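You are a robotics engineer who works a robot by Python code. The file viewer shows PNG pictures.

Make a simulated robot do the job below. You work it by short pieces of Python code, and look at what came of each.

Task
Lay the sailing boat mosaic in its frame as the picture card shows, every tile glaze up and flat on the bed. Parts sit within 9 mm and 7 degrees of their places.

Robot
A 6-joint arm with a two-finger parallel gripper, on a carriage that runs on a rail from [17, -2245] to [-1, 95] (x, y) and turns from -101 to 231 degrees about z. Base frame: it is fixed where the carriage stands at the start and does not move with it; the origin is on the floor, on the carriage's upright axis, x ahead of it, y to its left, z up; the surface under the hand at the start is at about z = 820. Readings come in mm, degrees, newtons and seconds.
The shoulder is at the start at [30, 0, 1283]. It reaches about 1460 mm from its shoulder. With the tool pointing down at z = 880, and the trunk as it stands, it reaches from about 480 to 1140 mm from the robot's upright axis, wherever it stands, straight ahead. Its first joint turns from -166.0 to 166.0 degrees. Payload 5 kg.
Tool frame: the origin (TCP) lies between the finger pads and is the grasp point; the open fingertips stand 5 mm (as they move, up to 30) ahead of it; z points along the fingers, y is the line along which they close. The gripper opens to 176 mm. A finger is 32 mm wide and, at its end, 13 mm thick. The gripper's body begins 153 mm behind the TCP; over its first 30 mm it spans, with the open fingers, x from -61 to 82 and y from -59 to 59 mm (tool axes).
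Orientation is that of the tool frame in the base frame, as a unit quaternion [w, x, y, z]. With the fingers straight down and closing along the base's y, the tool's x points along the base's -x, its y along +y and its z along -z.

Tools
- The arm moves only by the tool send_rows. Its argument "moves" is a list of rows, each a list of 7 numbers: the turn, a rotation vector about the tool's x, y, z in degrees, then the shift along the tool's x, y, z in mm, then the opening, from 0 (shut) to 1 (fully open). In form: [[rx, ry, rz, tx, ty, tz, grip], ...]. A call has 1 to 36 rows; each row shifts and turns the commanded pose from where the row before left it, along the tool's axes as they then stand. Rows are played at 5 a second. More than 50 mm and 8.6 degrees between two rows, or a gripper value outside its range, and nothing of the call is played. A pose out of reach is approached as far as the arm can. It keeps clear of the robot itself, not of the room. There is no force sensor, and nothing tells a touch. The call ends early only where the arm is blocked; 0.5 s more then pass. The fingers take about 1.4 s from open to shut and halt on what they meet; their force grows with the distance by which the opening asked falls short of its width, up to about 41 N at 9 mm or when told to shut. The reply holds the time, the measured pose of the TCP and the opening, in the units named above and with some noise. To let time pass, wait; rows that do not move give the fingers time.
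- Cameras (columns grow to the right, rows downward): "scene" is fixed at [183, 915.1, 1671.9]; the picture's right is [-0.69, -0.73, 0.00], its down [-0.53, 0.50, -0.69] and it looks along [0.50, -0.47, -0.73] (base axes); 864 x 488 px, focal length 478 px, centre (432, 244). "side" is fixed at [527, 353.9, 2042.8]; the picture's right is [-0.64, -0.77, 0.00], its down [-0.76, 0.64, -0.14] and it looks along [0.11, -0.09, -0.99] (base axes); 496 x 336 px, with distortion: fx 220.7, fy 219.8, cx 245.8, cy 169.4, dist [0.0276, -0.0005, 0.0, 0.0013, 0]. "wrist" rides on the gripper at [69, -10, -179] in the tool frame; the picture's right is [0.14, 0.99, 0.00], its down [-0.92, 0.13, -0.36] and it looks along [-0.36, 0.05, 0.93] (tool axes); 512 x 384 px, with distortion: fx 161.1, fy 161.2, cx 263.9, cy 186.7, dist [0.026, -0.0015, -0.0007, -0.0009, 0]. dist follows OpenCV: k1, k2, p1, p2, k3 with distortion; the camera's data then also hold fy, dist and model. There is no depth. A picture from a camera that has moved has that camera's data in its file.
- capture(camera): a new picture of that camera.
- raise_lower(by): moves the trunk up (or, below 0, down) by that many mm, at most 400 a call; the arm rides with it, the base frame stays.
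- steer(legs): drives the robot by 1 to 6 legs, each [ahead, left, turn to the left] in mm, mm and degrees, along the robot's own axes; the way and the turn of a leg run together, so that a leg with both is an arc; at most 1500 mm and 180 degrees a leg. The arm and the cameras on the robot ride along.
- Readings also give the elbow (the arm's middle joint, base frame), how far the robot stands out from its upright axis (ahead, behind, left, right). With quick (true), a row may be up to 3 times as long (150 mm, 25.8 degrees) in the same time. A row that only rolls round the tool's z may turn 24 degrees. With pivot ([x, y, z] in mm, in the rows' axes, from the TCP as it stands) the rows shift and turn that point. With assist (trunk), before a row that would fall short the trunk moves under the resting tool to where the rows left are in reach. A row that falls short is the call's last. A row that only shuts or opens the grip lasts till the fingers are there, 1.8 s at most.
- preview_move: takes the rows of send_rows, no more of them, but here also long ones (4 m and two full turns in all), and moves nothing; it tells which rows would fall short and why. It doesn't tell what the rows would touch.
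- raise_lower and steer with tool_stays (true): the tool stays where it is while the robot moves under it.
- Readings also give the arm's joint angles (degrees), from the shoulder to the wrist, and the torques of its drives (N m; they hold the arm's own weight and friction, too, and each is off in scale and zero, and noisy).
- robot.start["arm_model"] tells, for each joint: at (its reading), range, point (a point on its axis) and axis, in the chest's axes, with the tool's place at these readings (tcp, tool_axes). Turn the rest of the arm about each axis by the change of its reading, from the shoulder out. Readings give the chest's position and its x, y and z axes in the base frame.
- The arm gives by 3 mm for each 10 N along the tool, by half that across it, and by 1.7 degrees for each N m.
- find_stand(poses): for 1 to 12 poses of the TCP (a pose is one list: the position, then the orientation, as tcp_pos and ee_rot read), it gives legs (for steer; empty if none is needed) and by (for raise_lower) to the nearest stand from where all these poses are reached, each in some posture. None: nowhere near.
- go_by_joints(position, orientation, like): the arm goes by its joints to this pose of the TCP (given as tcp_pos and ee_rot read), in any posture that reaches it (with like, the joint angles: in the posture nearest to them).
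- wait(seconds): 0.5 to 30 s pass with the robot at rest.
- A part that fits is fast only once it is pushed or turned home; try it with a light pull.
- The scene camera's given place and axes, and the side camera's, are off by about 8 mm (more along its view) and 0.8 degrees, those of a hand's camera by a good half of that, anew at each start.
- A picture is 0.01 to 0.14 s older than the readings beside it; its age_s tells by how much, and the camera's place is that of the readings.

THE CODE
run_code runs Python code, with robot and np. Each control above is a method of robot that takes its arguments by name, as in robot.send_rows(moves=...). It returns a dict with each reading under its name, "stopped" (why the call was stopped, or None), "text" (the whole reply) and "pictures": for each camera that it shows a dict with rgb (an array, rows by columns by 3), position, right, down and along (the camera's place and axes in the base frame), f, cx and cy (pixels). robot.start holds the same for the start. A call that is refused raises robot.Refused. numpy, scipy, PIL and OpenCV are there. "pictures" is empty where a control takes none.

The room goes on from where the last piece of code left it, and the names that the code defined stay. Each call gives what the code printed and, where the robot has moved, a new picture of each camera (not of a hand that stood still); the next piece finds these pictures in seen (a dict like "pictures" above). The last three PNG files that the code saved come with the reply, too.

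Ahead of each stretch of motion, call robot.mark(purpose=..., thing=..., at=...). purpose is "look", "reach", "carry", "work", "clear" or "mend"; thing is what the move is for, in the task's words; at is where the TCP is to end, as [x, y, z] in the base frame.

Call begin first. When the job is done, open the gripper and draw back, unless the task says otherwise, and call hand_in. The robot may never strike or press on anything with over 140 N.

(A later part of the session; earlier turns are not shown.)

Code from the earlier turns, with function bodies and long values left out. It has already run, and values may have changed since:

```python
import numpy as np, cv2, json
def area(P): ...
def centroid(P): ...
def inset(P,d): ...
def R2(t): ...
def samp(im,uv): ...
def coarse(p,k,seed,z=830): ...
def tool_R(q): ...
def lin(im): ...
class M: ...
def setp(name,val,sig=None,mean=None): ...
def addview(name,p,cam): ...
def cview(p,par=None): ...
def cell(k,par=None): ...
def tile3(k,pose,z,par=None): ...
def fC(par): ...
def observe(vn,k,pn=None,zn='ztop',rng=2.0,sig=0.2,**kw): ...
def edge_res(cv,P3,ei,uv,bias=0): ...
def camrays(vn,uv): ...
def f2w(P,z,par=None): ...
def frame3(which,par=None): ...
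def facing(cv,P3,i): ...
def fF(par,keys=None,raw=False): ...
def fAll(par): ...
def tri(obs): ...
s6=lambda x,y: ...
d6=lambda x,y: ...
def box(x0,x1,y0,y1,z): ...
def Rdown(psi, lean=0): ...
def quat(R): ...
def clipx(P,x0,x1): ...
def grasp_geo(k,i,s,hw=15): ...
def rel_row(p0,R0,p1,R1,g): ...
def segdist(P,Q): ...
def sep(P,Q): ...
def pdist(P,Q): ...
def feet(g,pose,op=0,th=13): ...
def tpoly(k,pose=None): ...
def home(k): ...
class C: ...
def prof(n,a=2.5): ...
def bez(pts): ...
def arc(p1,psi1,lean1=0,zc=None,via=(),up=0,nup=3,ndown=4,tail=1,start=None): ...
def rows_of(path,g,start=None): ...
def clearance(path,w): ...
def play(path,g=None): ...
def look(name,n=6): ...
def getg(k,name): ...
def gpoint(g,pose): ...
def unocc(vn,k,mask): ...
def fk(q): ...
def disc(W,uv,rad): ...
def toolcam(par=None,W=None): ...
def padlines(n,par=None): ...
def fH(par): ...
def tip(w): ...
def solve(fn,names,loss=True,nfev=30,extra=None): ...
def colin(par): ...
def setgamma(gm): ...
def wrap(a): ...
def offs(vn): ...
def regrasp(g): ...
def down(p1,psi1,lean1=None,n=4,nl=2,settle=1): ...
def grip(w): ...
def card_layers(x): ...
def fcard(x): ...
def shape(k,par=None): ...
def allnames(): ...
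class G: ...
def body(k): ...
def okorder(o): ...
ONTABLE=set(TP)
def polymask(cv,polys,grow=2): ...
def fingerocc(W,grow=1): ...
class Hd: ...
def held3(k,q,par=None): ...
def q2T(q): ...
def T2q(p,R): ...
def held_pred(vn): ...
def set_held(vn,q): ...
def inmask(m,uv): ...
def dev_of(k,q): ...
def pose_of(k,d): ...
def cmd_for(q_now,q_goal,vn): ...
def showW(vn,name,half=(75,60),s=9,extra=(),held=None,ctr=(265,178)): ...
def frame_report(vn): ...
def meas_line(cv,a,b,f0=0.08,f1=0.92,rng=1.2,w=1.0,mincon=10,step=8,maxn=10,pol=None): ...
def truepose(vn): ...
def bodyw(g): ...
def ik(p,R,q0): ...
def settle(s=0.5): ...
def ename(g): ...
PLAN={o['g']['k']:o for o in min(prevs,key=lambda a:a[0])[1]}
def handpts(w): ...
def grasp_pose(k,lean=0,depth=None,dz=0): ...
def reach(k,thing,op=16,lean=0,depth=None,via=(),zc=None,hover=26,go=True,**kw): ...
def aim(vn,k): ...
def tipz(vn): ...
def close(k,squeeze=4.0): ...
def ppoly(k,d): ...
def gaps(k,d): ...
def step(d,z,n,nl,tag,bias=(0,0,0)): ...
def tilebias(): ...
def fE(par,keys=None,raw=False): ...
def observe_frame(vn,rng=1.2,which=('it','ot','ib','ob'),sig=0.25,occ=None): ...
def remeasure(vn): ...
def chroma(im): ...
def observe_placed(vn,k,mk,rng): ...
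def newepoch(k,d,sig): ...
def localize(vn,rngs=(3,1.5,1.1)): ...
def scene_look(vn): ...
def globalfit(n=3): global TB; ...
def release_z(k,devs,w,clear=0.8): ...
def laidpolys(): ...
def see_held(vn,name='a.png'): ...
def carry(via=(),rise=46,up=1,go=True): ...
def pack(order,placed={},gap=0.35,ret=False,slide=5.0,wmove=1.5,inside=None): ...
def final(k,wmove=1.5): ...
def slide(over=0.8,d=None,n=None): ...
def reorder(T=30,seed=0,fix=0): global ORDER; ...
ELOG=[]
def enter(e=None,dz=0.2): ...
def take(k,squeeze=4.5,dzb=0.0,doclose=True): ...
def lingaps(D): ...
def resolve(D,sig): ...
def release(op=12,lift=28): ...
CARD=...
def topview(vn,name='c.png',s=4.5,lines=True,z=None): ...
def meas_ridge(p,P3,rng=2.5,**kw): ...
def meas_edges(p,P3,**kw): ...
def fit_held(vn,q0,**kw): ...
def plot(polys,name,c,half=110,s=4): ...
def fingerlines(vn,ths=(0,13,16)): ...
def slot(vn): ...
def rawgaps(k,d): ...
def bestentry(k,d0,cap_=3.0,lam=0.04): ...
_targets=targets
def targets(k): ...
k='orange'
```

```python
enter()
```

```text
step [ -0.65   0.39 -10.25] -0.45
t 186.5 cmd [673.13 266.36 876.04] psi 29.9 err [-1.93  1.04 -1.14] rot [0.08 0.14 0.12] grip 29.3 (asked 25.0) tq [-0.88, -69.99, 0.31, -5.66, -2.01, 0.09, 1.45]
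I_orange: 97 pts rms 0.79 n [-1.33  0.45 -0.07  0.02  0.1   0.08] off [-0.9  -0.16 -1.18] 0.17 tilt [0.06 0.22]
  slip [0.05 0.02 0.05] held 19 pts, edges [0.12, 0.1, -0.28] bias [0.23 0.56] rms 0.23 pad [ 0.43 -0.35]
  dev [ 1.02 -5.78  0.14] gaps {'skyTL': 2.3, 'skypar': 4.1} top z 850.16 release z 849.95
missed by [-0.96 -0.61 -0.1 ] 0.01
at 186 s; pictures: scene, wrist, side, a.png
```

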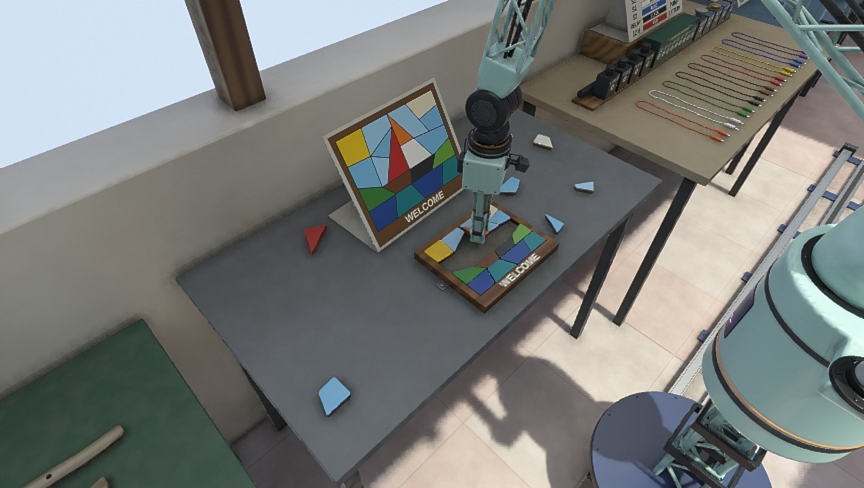

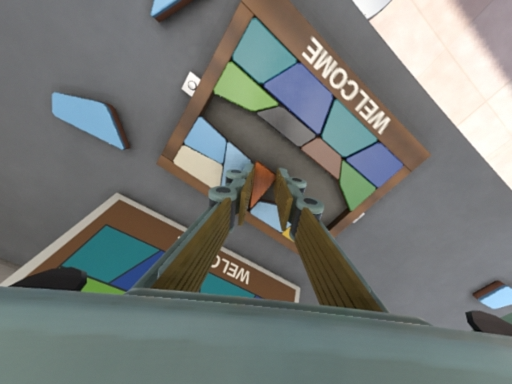

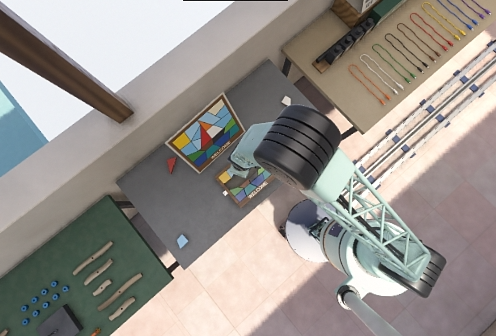

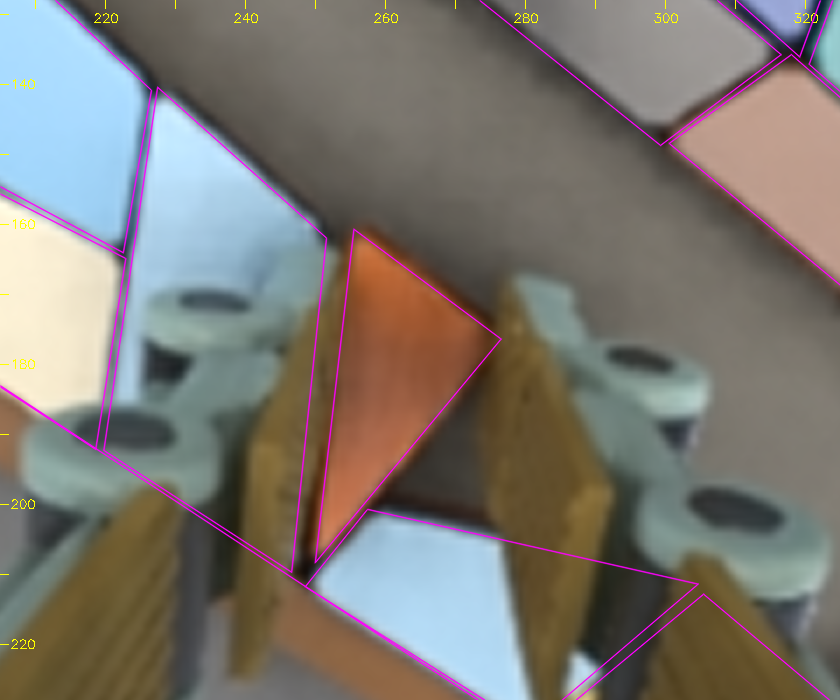

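```python
final(k); slide(over=1.1,d=[0.9,1.6,0.1])
```

```text
entry clearances {'skypent': 2.2, 'white': 2.8, 'red': 2.8, 'skytri': 2.8, 'skyslim': 2.8, 'skyL': 2.2}
final [ 0.18  2.83 -0.  ] {'skyTL': 1.5, 'skypar': 0.4, 'T': -0.3} pushes {'black': [0.0, -1.0, -0.8]}
step [8.48 0.21 0.  ] -0.07
t 187.3 cmd [681.61 266.57 876.04] psi 29.8 err [-2.81 -0.07 -1.94] rot [0.08 0.14 0.19] grip 29.3 (asked 25.0) tq [-0.87, -73.52, 1.56, -5.69, -0.39, -0.28, 0.38]
J_orange: 103 pts rms 0.77 n [-1.44  0.6   0.32 -0.02  0.11  0.06] off [-1.54 -0.47 -1.09] 0.33 tilt [0.18 0.1 ]
  slip [-0.    0.01 -0.01] held 19 pts, edges [0.15, 0.09, -0.31] bias [0.2  0.58] rms 0.26 pad [ 0.44 -0.34]
  dev [1.16 2.04 0.18] gaps {'skyTL': 2.4, 'skypar': 0.0, 'T': 0.6} top z 850.26 release z 849.95
missed by [ 0.28 -0.66  0.08] 0.1
at 187 s; pictures: scene, wrist, side, a.png
```

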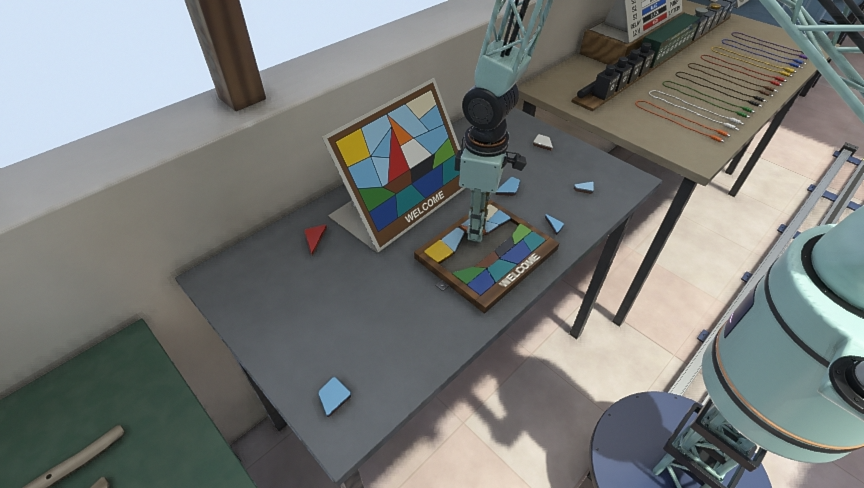

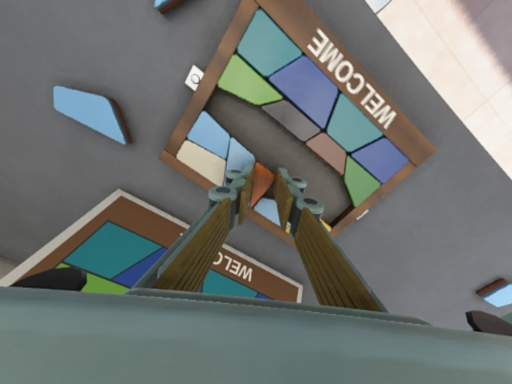

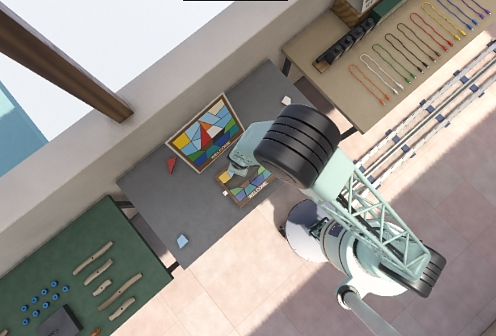

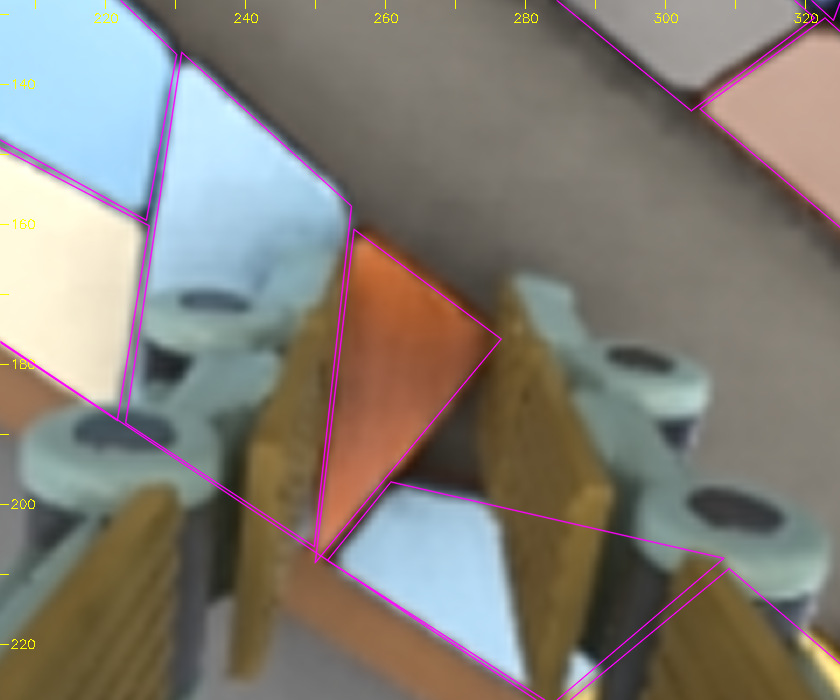

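```python
release()
k='skypent'
plot([(tile3(j,M.par['t_'+j],0),'blue') for j in ONTABLE]+[(frame3('ot'),'brown'),(CARD,'green')]+[(F,'red') for F in feet(PLAN[k]['g'],M.par['t_'+k],op=8)],'c.png',M.par['t_'+k],half=150,s=3)
print(PLAN[k])
```

```text
t 189.4 cmd [681.61 266.57 904.04] psi 29.8 err [-1.91  1.63 -2.04] rot [0.08 0.14 0.19] grip 41.2 (asked 41.3) tq [-0.13, -72.04, -0.33, -7.25, -0.35, 0.22, 0.32]
R_orange: 117 pts rms 0.72 n [-1.54  0.62 -0.43  0.01  0.11  0.07] off [-0.76  0.82 -0.84] 0.32 tilt [0.13 0.13]
  laid tiles changed {'skypar': [0.0, 0.3, 0.2], 'orange': [-0.2, 0.7, 0.2]}
orange lies at [0.95 2.76 0.37] {'skyTL': 2.1, 'skypar': 0.1, 'T': -0.1}
{'g': {'k': 'skypent', 'i': 4, 's': np.float64(10.0), 'an': np.float64(174.4593025201505), 'w': np.float64(43.84437906561429), 'cen': array([-10.38,  -3.39]), 'marg': np.float64(10.214032248963138), 'wedge': 0, 'par': np.False_, 'xc': np.float64(14.785967751036862), 'ab': (np.float64(-5.0), np.float64(25.0)), 'full': np.float64(43.84437906561429), 'off': np.float64(12.392983875518432), 'q': np.float64(6.08210483734447), 'wb': np.float64(44.19439685816931)}, 'psi': np.float64(-82.60819174681637), 'psi2': np.float64(-95.1405210774123), 'room': np.float64(62.314509932605226), 'card': 36, 'wall': 289, 'cost': np.float64(-48.65683869875576)}
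at 189 s; pictures: scene, wrist, side, b.png, c.png
```

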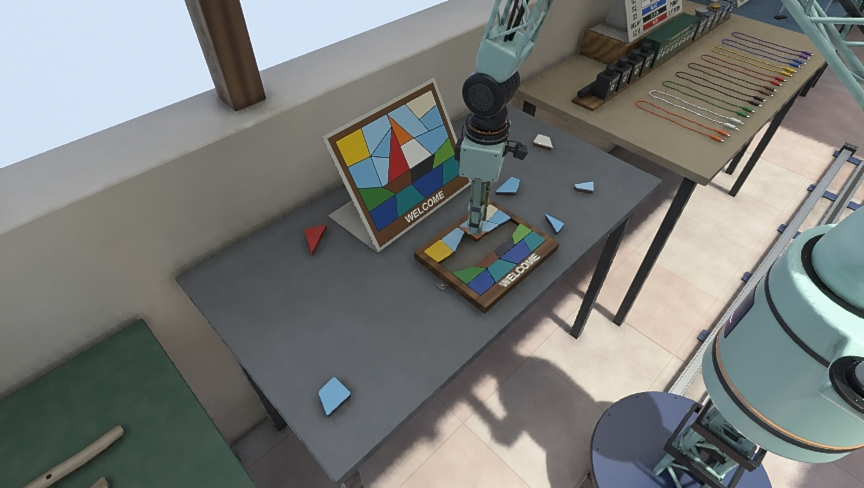

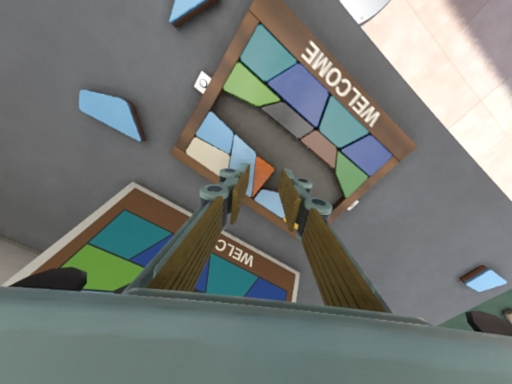

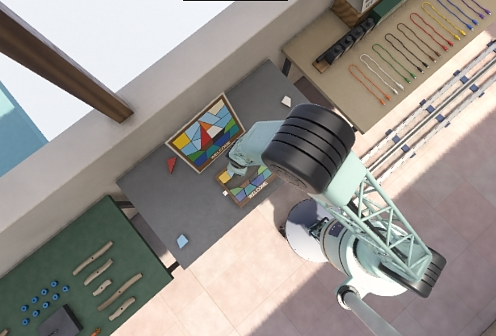

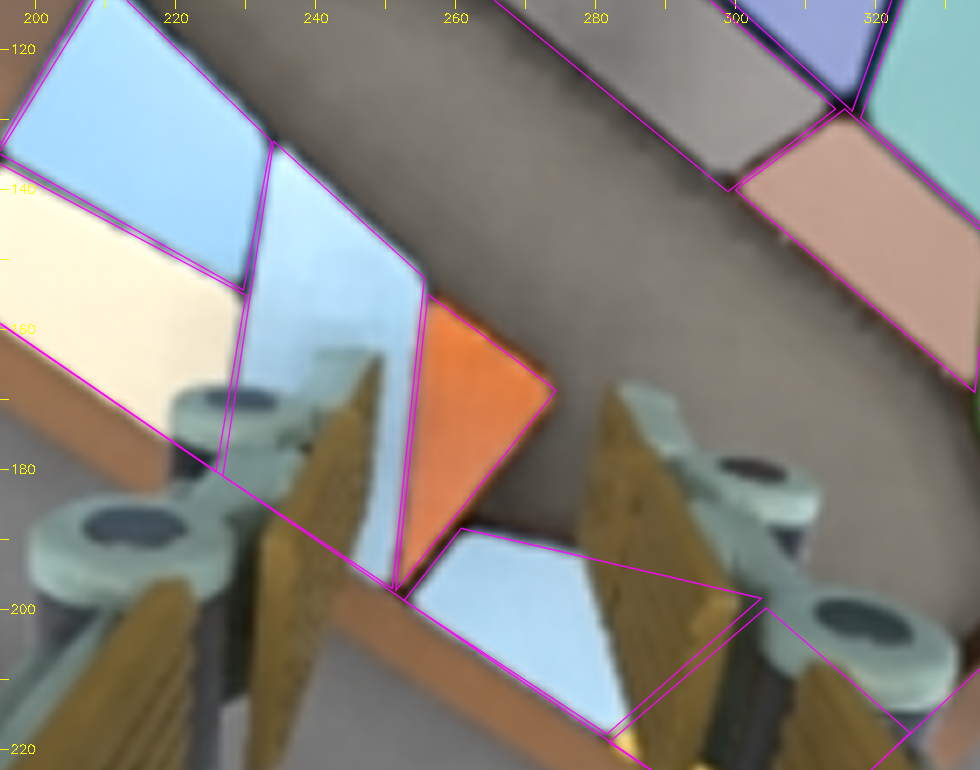

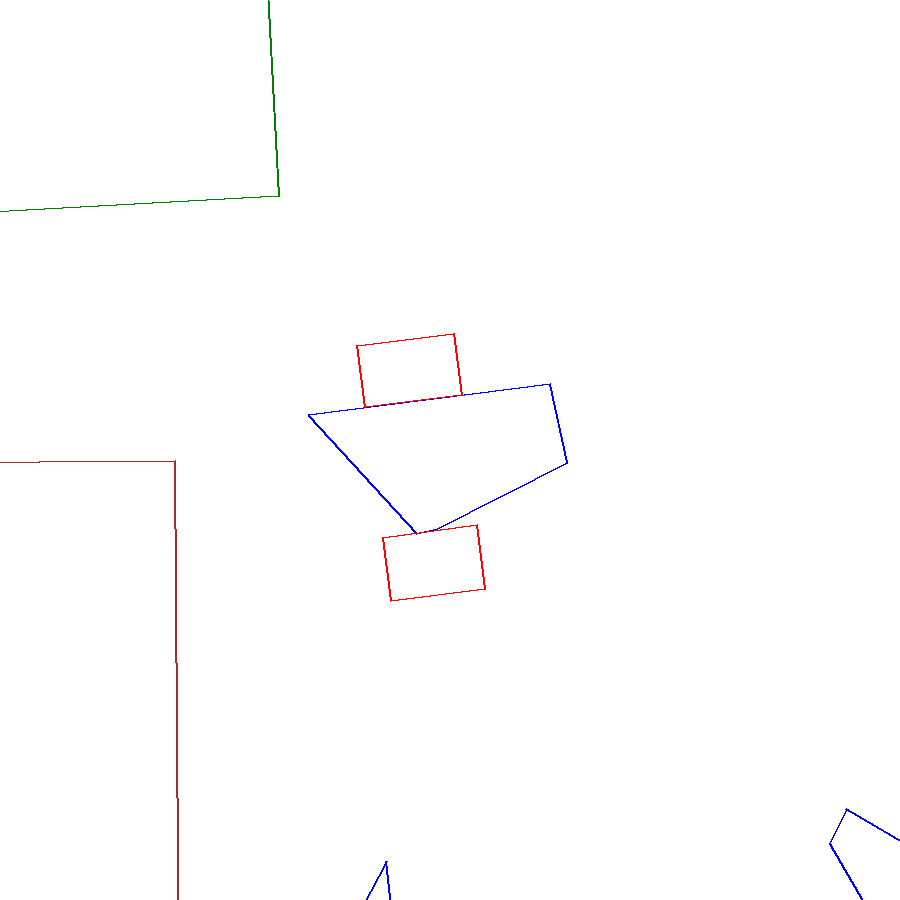

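```python
PLAN[k]['psi']+=180; PLAN[k]['psi2']+=180
vn=reach(k,'sky-blue tile',op=16,zc=C.p[2]+2)
```

```text
{'card': 57, 'wall': 297, 'table2': 420, 'j7': (-100, -16), 'rows': 13} at the grasp {'card': 46, 'wall': 297, 'table2': 406, 'j7': (-100, -100), 'rows': 1}
t 192.1 cmd [744.81  61.8  882.96] psi 97.3 err [-1.01  0.3  -0.86] rot [ 0.09 -0.08  0.38] grip 60.2 (asked 60.2) tq [-2.02, -78.98, 1.13, -6.72, -0.28, 0.33, 0.3]
A_skypent: 52 pts rms 0.55 n [-0.38 -0.55  0.16 -0.13 -0.21  0.07] off [-0.42 -0.98 -1.85] 0.27 tilt [ 0.35 -0.13]
tile moved by [-0.01 -0.02  0.05] res [-0.1 -0.1  0.1 -0.   0.1  0.1  0.1  0.   0.1  0.1 -0.   0.   0.  -0.1  0.1  0.2 -0.   0.   0.1] off (array([-0.42, -0.99, -1.85]), np.float64(0.2671750820942407))
at 192 s; pictures: scene, wrist, side, a.png
```

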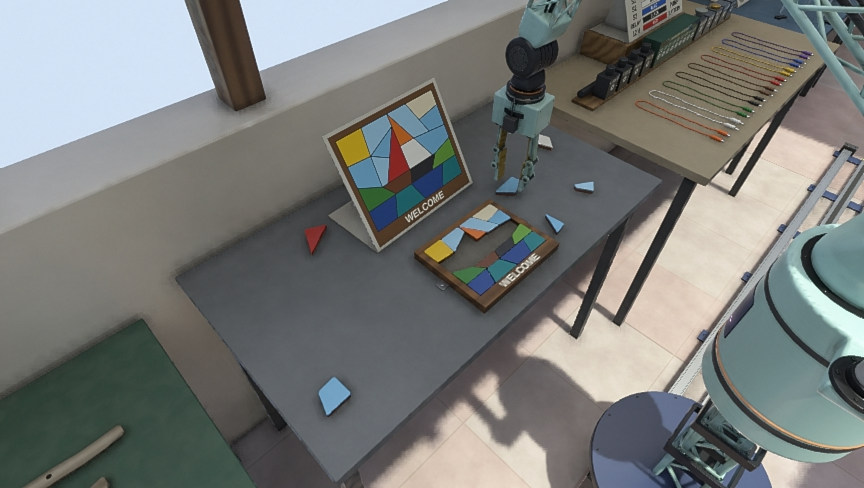

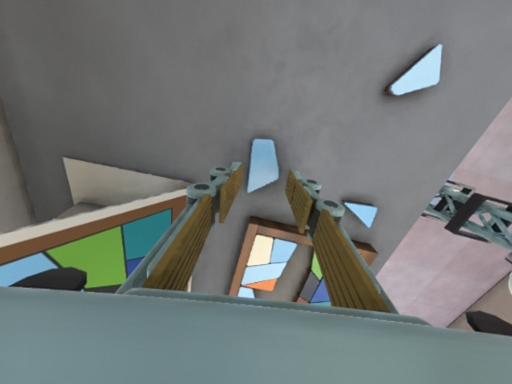

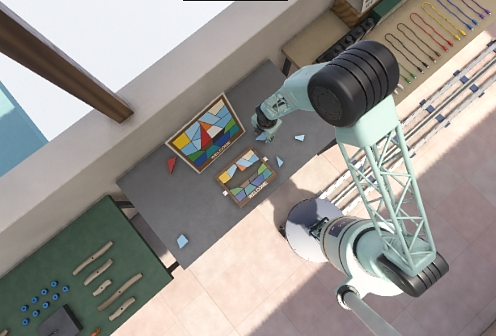

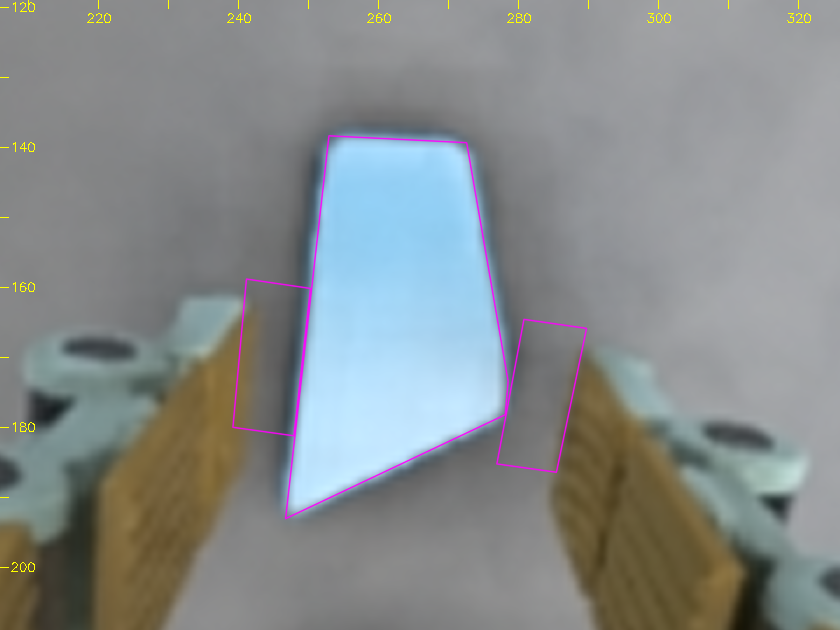

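```python
take('skypent')
```

```text
t 193.2 cmd [745.22  62.76 858.81] psi 97.1 err [-1.72  0.54 -1.61] rot [ 0.01 -0.16  0.52] grip 60.2 (asked 60.2) tq [0.18, -77.43, -0.51, -6.78, -0.43, 0.17, 0.26]
B_skypent: 56 pts rms 0.68 n [ 0.29 -1.26 -0.43 -0.09 -0.18 -0.01] off [ 0.16 -0.5  -1.08] 0.47 tilt [ 0.2  -0.12]
at the grasp: error (tool axes) [-0.31 -0.57 -0.77] yaw 0.2 depth 3.73
t 194.0 cmd [745.22  62.76 858.81] psi 97.1 err [-1.72  0.54 -1.81] rot [ 0.01 -0.16  0.52] grip 43.8 (asked 38.7) tq [-0.31, -78.38, 0.58, -6.04, -0.56, 0.01, 0.4]
width model 44.19 read 43.8
shifted by [ 0.46 -0.03 -0.11] held 30 pts, edges [-0.03, None, 0.12, -0.05, -0.01] bias [0.21 0.42] rms 0.13 pad [0.2 0.3] depth 3.97
at 194 s; pictures: scene, wrist, side, a.png
```

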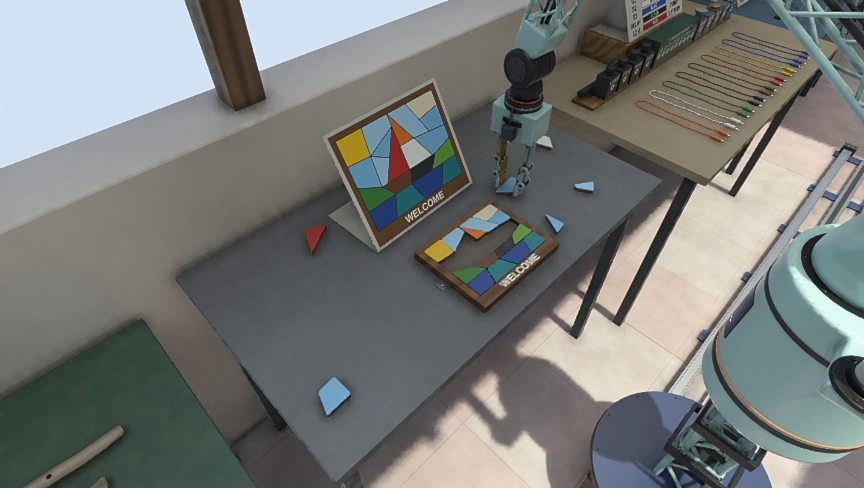

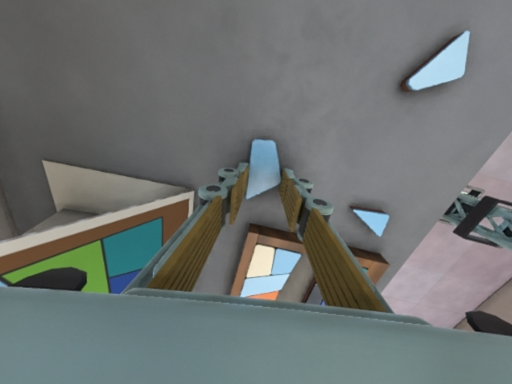

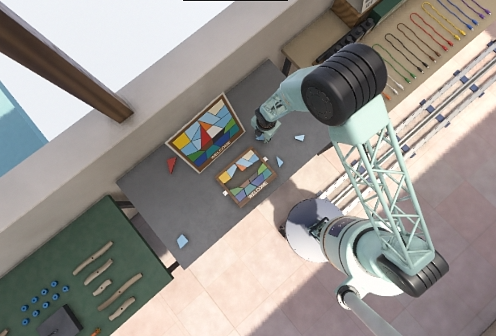

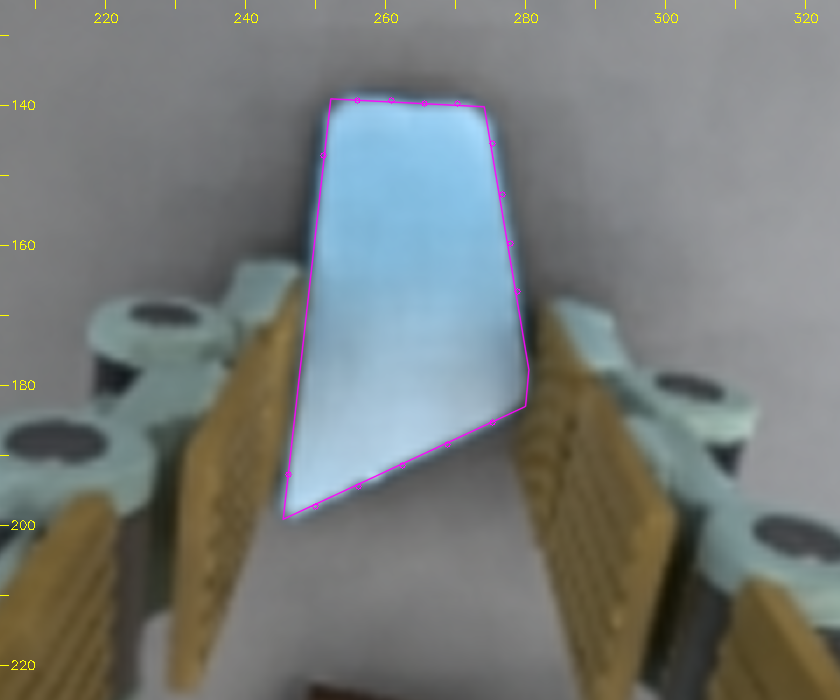

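```python
carry(up=2)
```

```text
entry clearances {'skypent': 1.4, 'white': 2.2, 'red': 2.8, 'skytri': 2.8, 'skyslim': 2.8, 'skyL': 2.2}
final [-2.09  1.86  0.01] {'lgreen': 2.6, 'skyR': 0.4, 'black': 2.0, 'skypar': 0.4, 'orange': 2.3, 'R': 3.2} entry [-7.09  1.3   0.01] {'lgreen': 3.3, 'skyR': 1.6, 'black': 1.5, 'skypar': 1.4, 'orange': 2.8} pushes {}
entry [-3.1   1.02  0.01] {'lgreen': 2.1, 'skyR': 1.4, 'black': 1.2, 'skypar': 1.3, 'orange': 3.1, 'R': 4.2}
release z 849.1029533385864
{'card': 56, 'wall': 297, 'table2': 411, 'j7': (-99, -74), 'rows': 11}
t 196.4 cmd [641.95 212.05 887.67] psi 84.7 err [-2.55 -1.55 -1.37] rot [0.17 0.15 0.31] grip 43.8 (asked 38.7) tq [-0.14, -73.22, -0.3, -4.28, -0.69, 0.69, 0.48]
H_skypent: 68 pts rms 0.74 n [ 2.37 -0.77 -1.05 -0.11 -0.03  0.01] off [-0.85 -0.82 -1.51] 0.38 tilt [0.29 0.17]
  slip [ 0.02 -0.22  0.14] held 29 pts, edges [0.07, None, 0.03, 0.02, -0.2] bias [0.25 0.49] rms 0.18 pad [0.18 0.17]
  dev [-2.67  0.97  0.04] gaps {'lgreen': 1.9, 'skyR': 1.3, 'black': 1.1, 'skypar': 1.3, 'orange': 3.2, 'R': 3.8} top z 860.05 release z 849.1
at 196 s; pictures: scene, wrist, side, a.png
```

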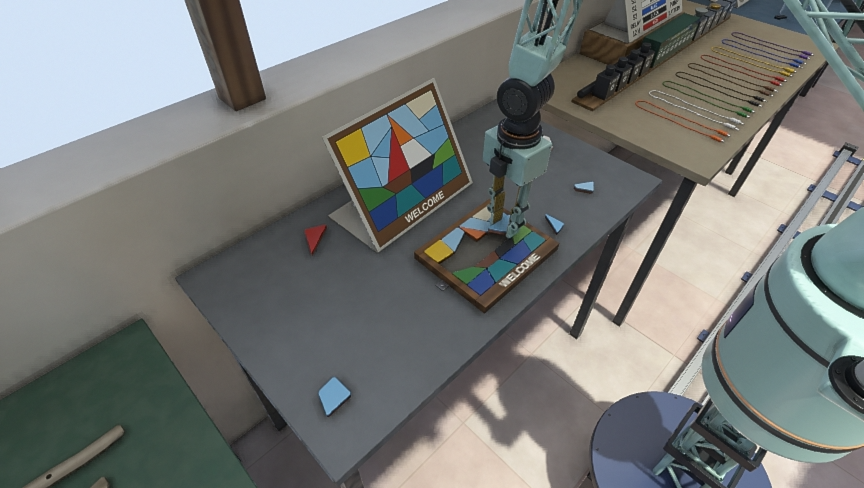

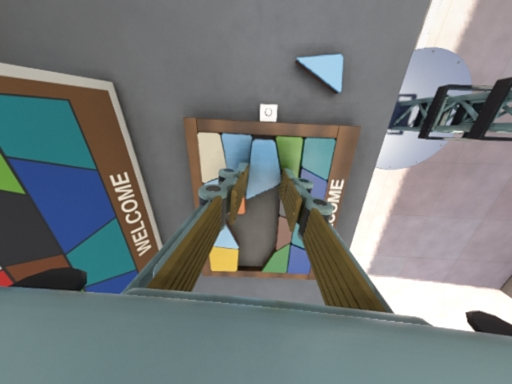

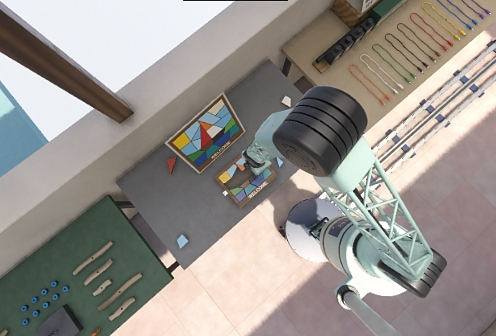

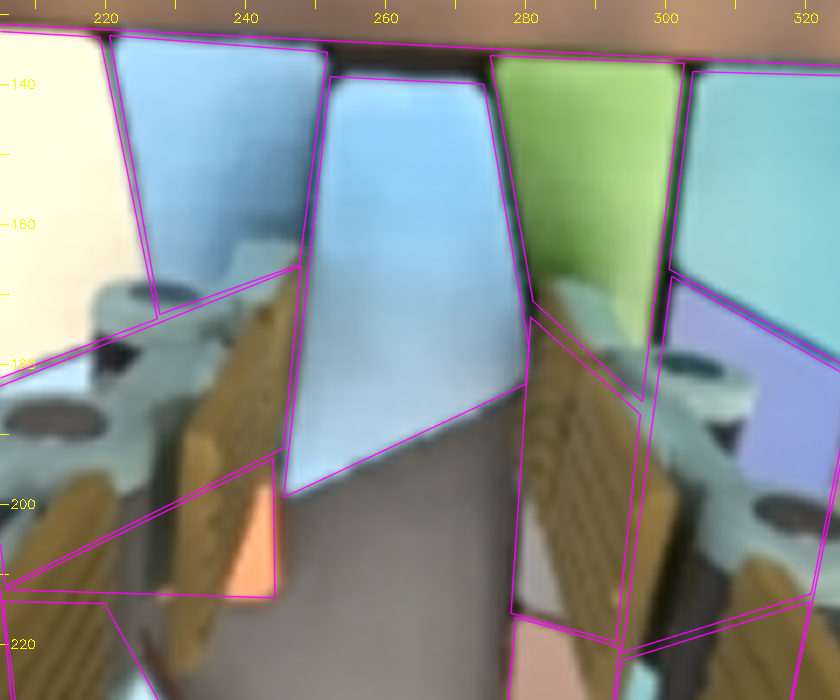

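```python
for u in (-10,-15,-19,-24):
    print(u,max((min(rawgaps(k,np.array([u,v,r_]))).round(2),round(v,1),r_) for v in np.arange(0,3,.2) for r_ in(-.3,0,.3)))
Hd.e=np.array([-19,1.7,0.]); print(gaps(k,Hd.e),release_z(k,[Hd.e],43.8))
step(Hd.e,857.8,3,3,'K')
```

```text
-10 (np.float64(1.56), np.float64(1.4), 0)
-15 (np.float64(1.86), np.float64(1.6), 0.3)
-19 (np.float64(2.13), np.float64(1.8), 0.3)
-24 (np.float64(2.31), np.float64(1.8), 0.3)
{'lgreen': 6.7, 'skyR': 2.6, 'black': 2.2, 'skypar': 2.1, 'orange': 2.2} 849.1041470082876
step [ 0.62 16.34 -2.25] -0.08
t 197.3 cmd [642.58 228.4  885.42] psi 84.7 err [-1.78  0.8  -0.22] rot [0.08 0.08 0.55] grip 43.8 (asked 38.7) tq [-1.23, -72.53, -0.08, -4.81, -1.04, 0.06, 0.64]
K_skypent: 80 pts rms 0.70 n [ 1.03 -0.25  0.8  -0.08 -0.06  0.01] off [-0.58 -0.66  0.11] 0.55 tilt [0.23 0.02]
  slip [-0.13  0.07 -0.16] held 30 pts, edges [0.07, None, 0.04, 0.02, -0.24] bias [0.25 0.42] rms 0.17 pad [0.29 0.32]
  dev [-19.25   1.86   0.01] gaps {'lgreen': 6.9, 'skyR': 2.4, 'black': 2.4, 'skypar': 2.0, 'orange': 2.1} top z 859.45 release z 849.1
missed by [-0.25  0.16  0.01] 1.65
at 197 s; pictures: scene, wrist, side, a.png
```

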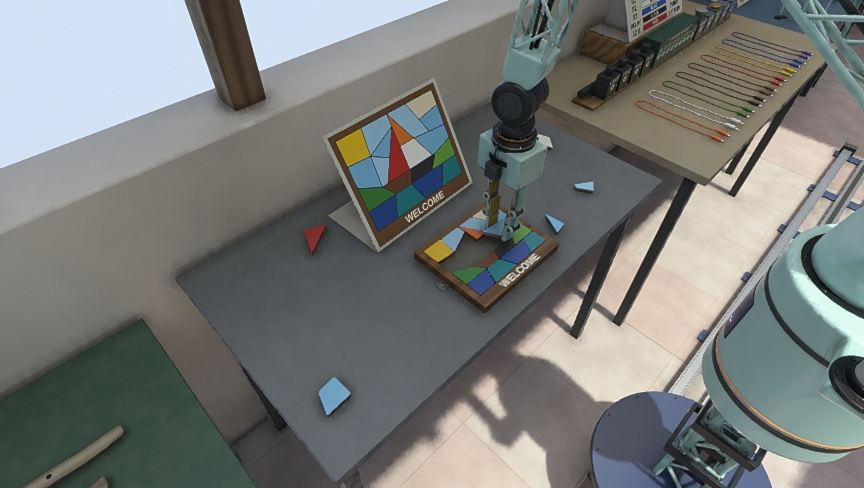

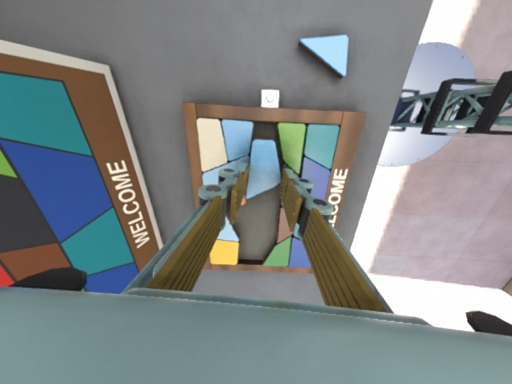

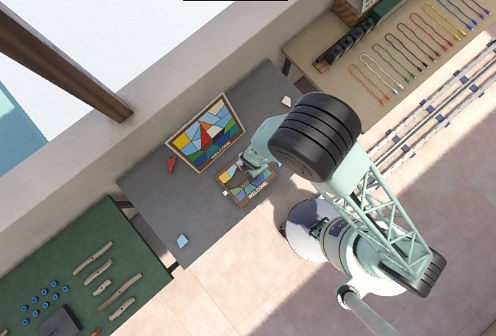

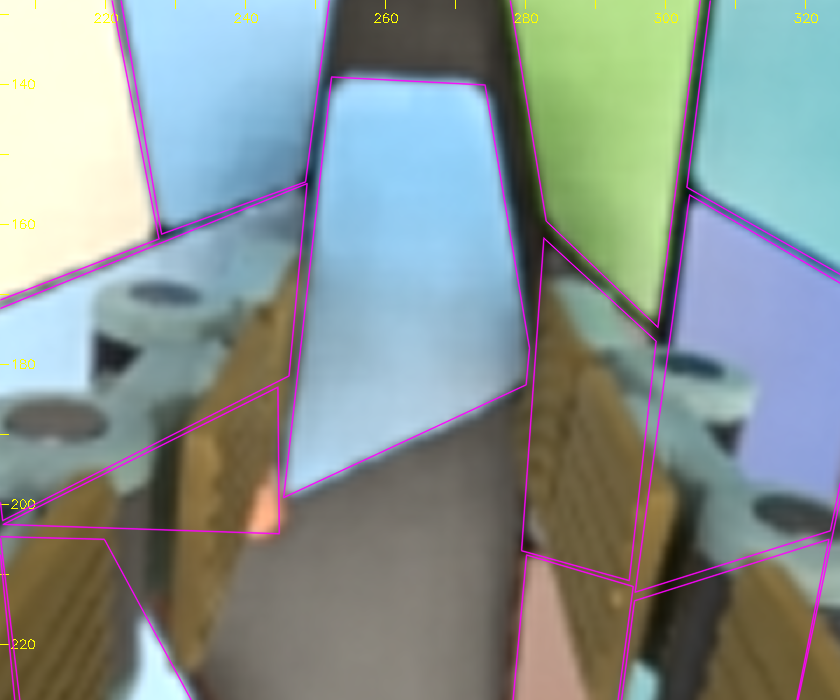

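```python
print([(a[0],a[2].round(1),a[3].round(1)) for a in ELOG]); enter([-19.3,1.9,0.0])
```

```text
[('skyR', array([-0.3, -1.1, -1.2]), array([-0.2, -0.9, -0.6])), ('tealR', array([-0.9, -0. , -1.6]), array([-0.5, -1.3, -0.7])), ('skyTL', array([-2.4, -0.5,  0.1]), array([-1.9, -0.9, -0.5])), ('black', array([-4. , -0.7, -1.4]), array([-2.5, -1. , -0.9])), ('dgreen', array([-1.2, -0.2, -1.5]), array([-2.4,  0.3, -0.9])), ('brown', array([-0.6,  0.6, -1.2]), array([ 0.1,  1.1, -0.6])), ('skypar', array([-1.3, -0.7, -0.7]), array([-1.5, -0.9, -0.8])), ('orange', array([-1. , -0.8, -2. ]), array([-0.9, -0.2, -1.2]))]
step [-0.53  0.41 -9.49] -0.01
t 198.5 cmd [642.04 228.8  875.94] psi 84.7 err [-1.54 -0.3  -0.34] rot [ 0.08  0.08 -0.01] grip 43.8 (asked 38.7) tq [0.23, -70.54, 0.87, -3.0, 0.2, 0.03, -0.5]
I_skypent: 79 pts rms 0.76 n [ 0.37 -0.7  -0.03 -0.13 -0.08  0.03] off [-0.08 -1.15 -0.6 ] 0.13 tilt [ 0.3  -0.02]
  slip [ 0.01  0.07 -0.02] held 30 pts, edges [0.03, None, 0.08, -0.02, -0.17] bias [0.21 0.39] rms 0.15 pad [0.28 0.34]
  dev [-19.21   1.76  -0.23] gaps {'lgreen': 6.5, 'skyR': 2.8, 'black': 2.4, 'skypar': 1.9, 'orange': 1.8} top z 849.23 release z 849.1
missed by [ 0.09 -0.14 -0.23] -0.07
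at 198 s; pictures: scene, wrist, side, a.png
```

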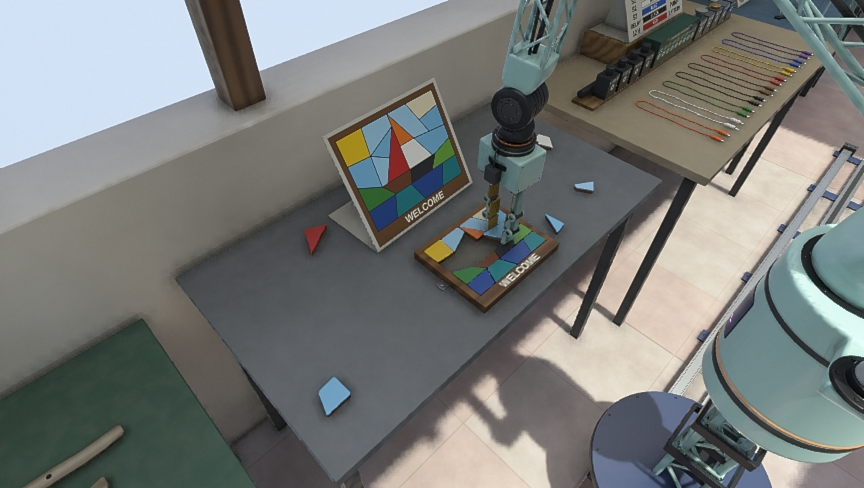

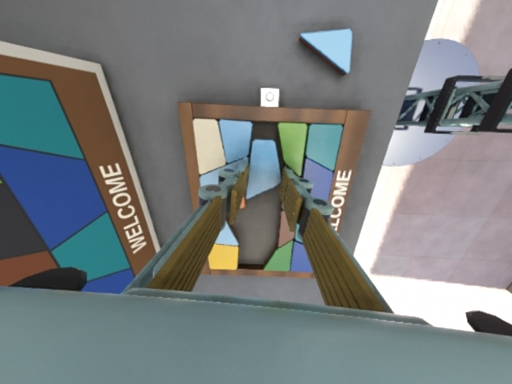

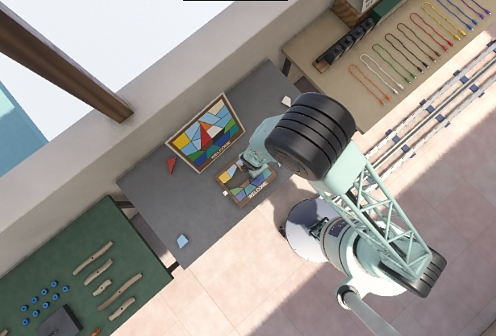

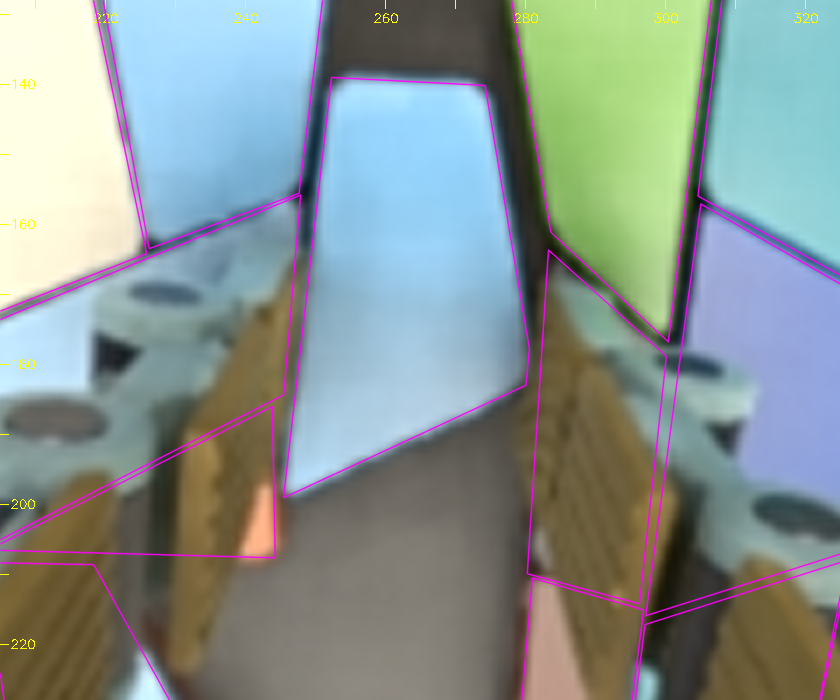

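```python
d=np.array([0.9,1.2,0.]); print(gaps(k,d)); slide(over=0.8,d=d,n=4)
```

```text
{'lgreen': 1.2, 'skyR': 0.7, 'black': 1.3, 'skypar': 0.7, 'orange': 3.3, 'R': 0.2}
step [ -0.51 -20.94   0.  ] 0.43
t 199.6 cmd [641.53 207.86 875.94] psi 85.1 err [-1.93  1.74 -0.34] rot [0.08 0.08 0.04] grip 43.8 (asked 38.7) tq [-0.31, -69.79, -1.31, -3.45, 0.92, -0.47, -0.39]
J_skypent: 62 pts rms 0.70 n [ 0.77 -0.28  0.47 -0.21 -0.12  0.06] off [-0.48 -0.51 -0.39] 0.06 tilt [0.4  0.07]
  slip [ 0.05 -0.01  0.17] held 29 pts, edges [0.04, None, 0.03, 0.06, -0.41] bias [0.11 0.43] rms 0.19 pad [0.26 0.17]
  dev [1.09 0.83 0.05] gaps {'lgreen': 0.9, 'skyR': 1.0, 'black': 0.9, 'skypar': 1.1, 'orange': 3.8, 'R': 0.0} top z 849.42 release z 849.1
missed by [-0.61 -0.34  0.05] 0.19
at 200 s; pictures: scene, wrist, side, a.png
```

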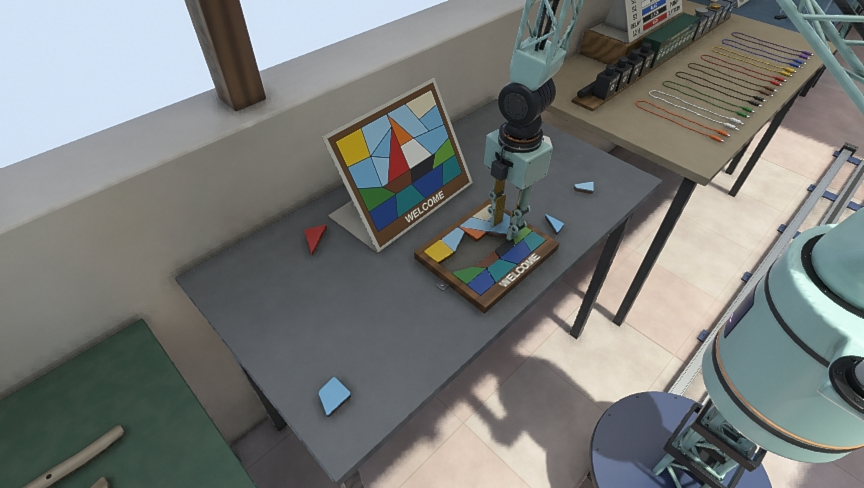

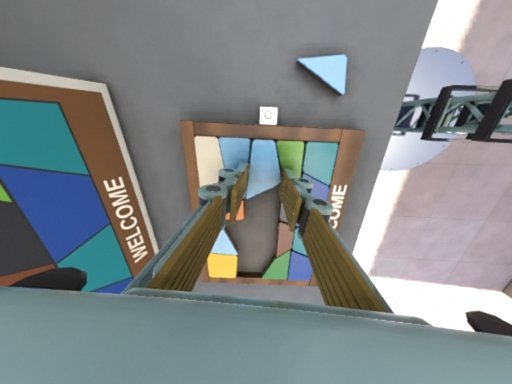

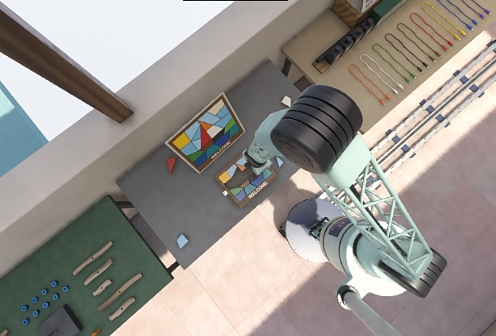

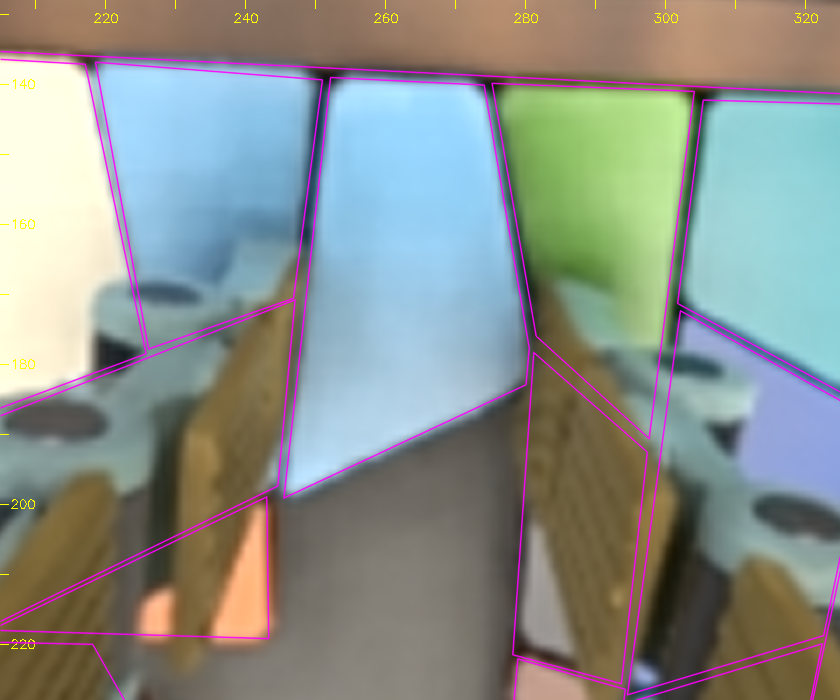

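```python
release()
k='white'; PLAN[k]['psi']+=180; PLAN[k]['psi2']+=180; print(PLAN[k]['psi'],PLAN[k]['psi2'])
pa=reach(k,'white tile',op=16,go=False)
```

```text
t 201.5 cmd [641.53 207.86 903.94] psi 85.1 err [-2.53  0.84 -0.54] rot [0.08 0.08 0.13] grip 56.0 (asked 55.8) tq [-0.73, -68.98, -0.06, -4.85, 0.02, 0.22, 0.4]
R_skypent: 80 pts rms 0.78 n [-0.82 -1.12  1.31 -0.02 -0.06  0.01] off [-1.06 -0.63 -1.1 ] -0.01 tilt [ 0.23 -0.01]
  laid tiles changed {'skypent': [-0.3, -0.2, -0.4]}
skypent lies at [ 0.76  0.65 -0.33] {'lgreen': 0.4, 'skyR': 1.7, 'black': 0.9, 'skypar': 0.8, 'orange': 3.4, 'R': 0.2}
17.669879957114176 90.40017640243718
{'card': 110, 'wall': 230, 'table2': 150, 'j7': (-74, -37), 'rows': 14} at the grasp {'card': 234, 'wall': 230, 'table2': 141, 'j7': (-37, -37), 'rows': 1}
at 201 s; pictures: scene, wrist, side, b.png
```

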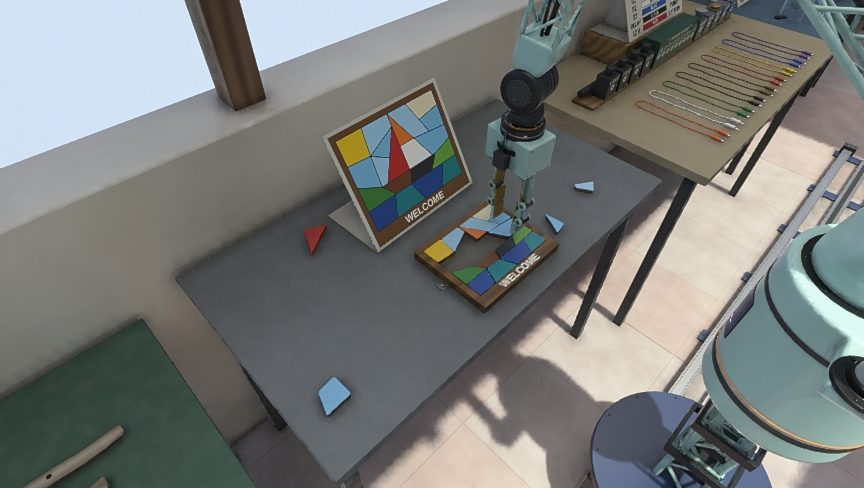

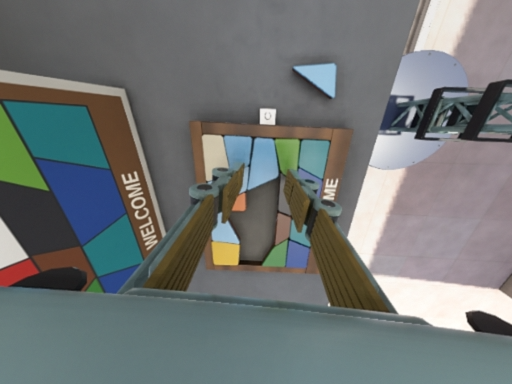

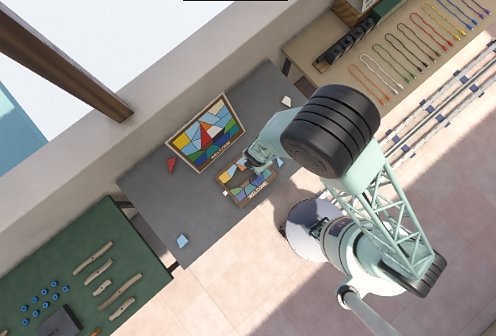

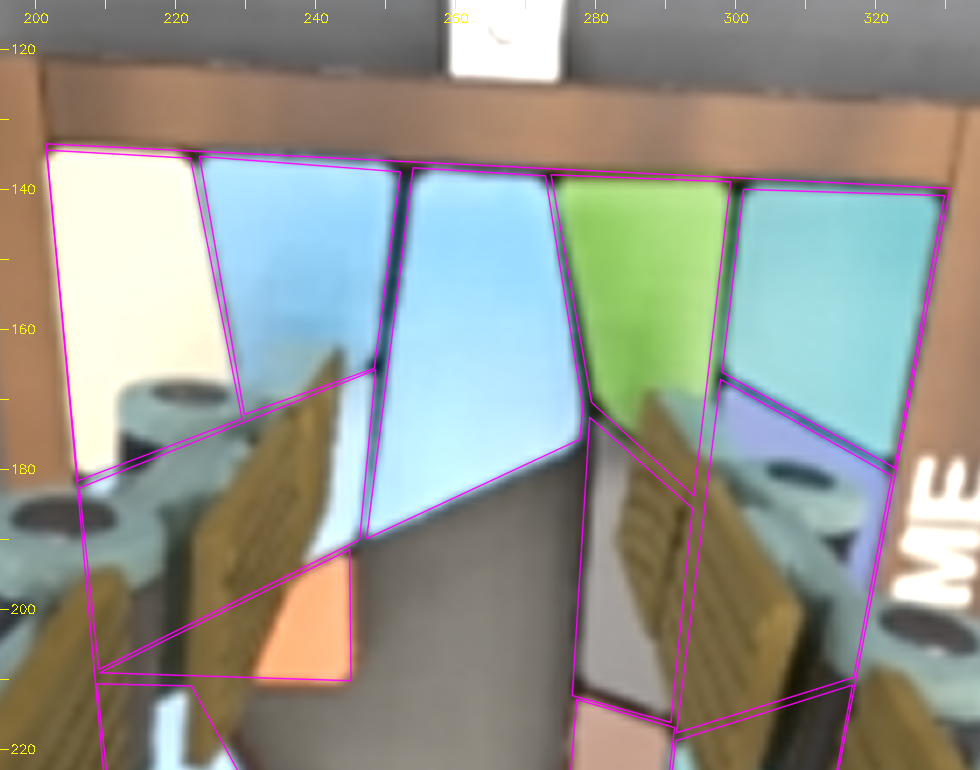

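```python
vn=reach(k,'white tile',op=16,zc=C.p[2]+6)
```

```text
{'card': 107, 'wall': 230, 'table2': 150, 'j7': (-74, -37), 'rows': 14} at the grasp {'card': 234, 'wall': 230, 'table2': 141, 'j7': (-37, -37), 'rows': 1}
t 204.5 cmd [ 817.08 -189.59  883.  ] psi 17.6 err [ 1.12  2.09 -1.5 ] rot [ 0.04 -0.23  0.1 ] grip 63.2 (asked 63.1) tq [0.38, -87.96, 0.19, -10.99, -0.26, 0.39, 0.22]
A_white: 46 pts rms 0.75 n [ 0.43 -0.77  0.37 -0.2   0.13 -0.  ] off [ 2.14  1.81 -1.59] 0.22 tilt [ 0.19 -0.41]
tile moved by [ 0.02 -0.    0.  ] res [ 0.2  0.3  0.2  0.2  0.2  0.1  0.2  0.2  0.1  0.1  0.1  0.3  0.   0.2  0.2 -0.1  0.1  0.4  0.2] off (array([ 2.16,  1.81, -1.58]), np.float64(0.22172654768462507))
at 204 s; pictures: scene, wrist, side, a.png
```

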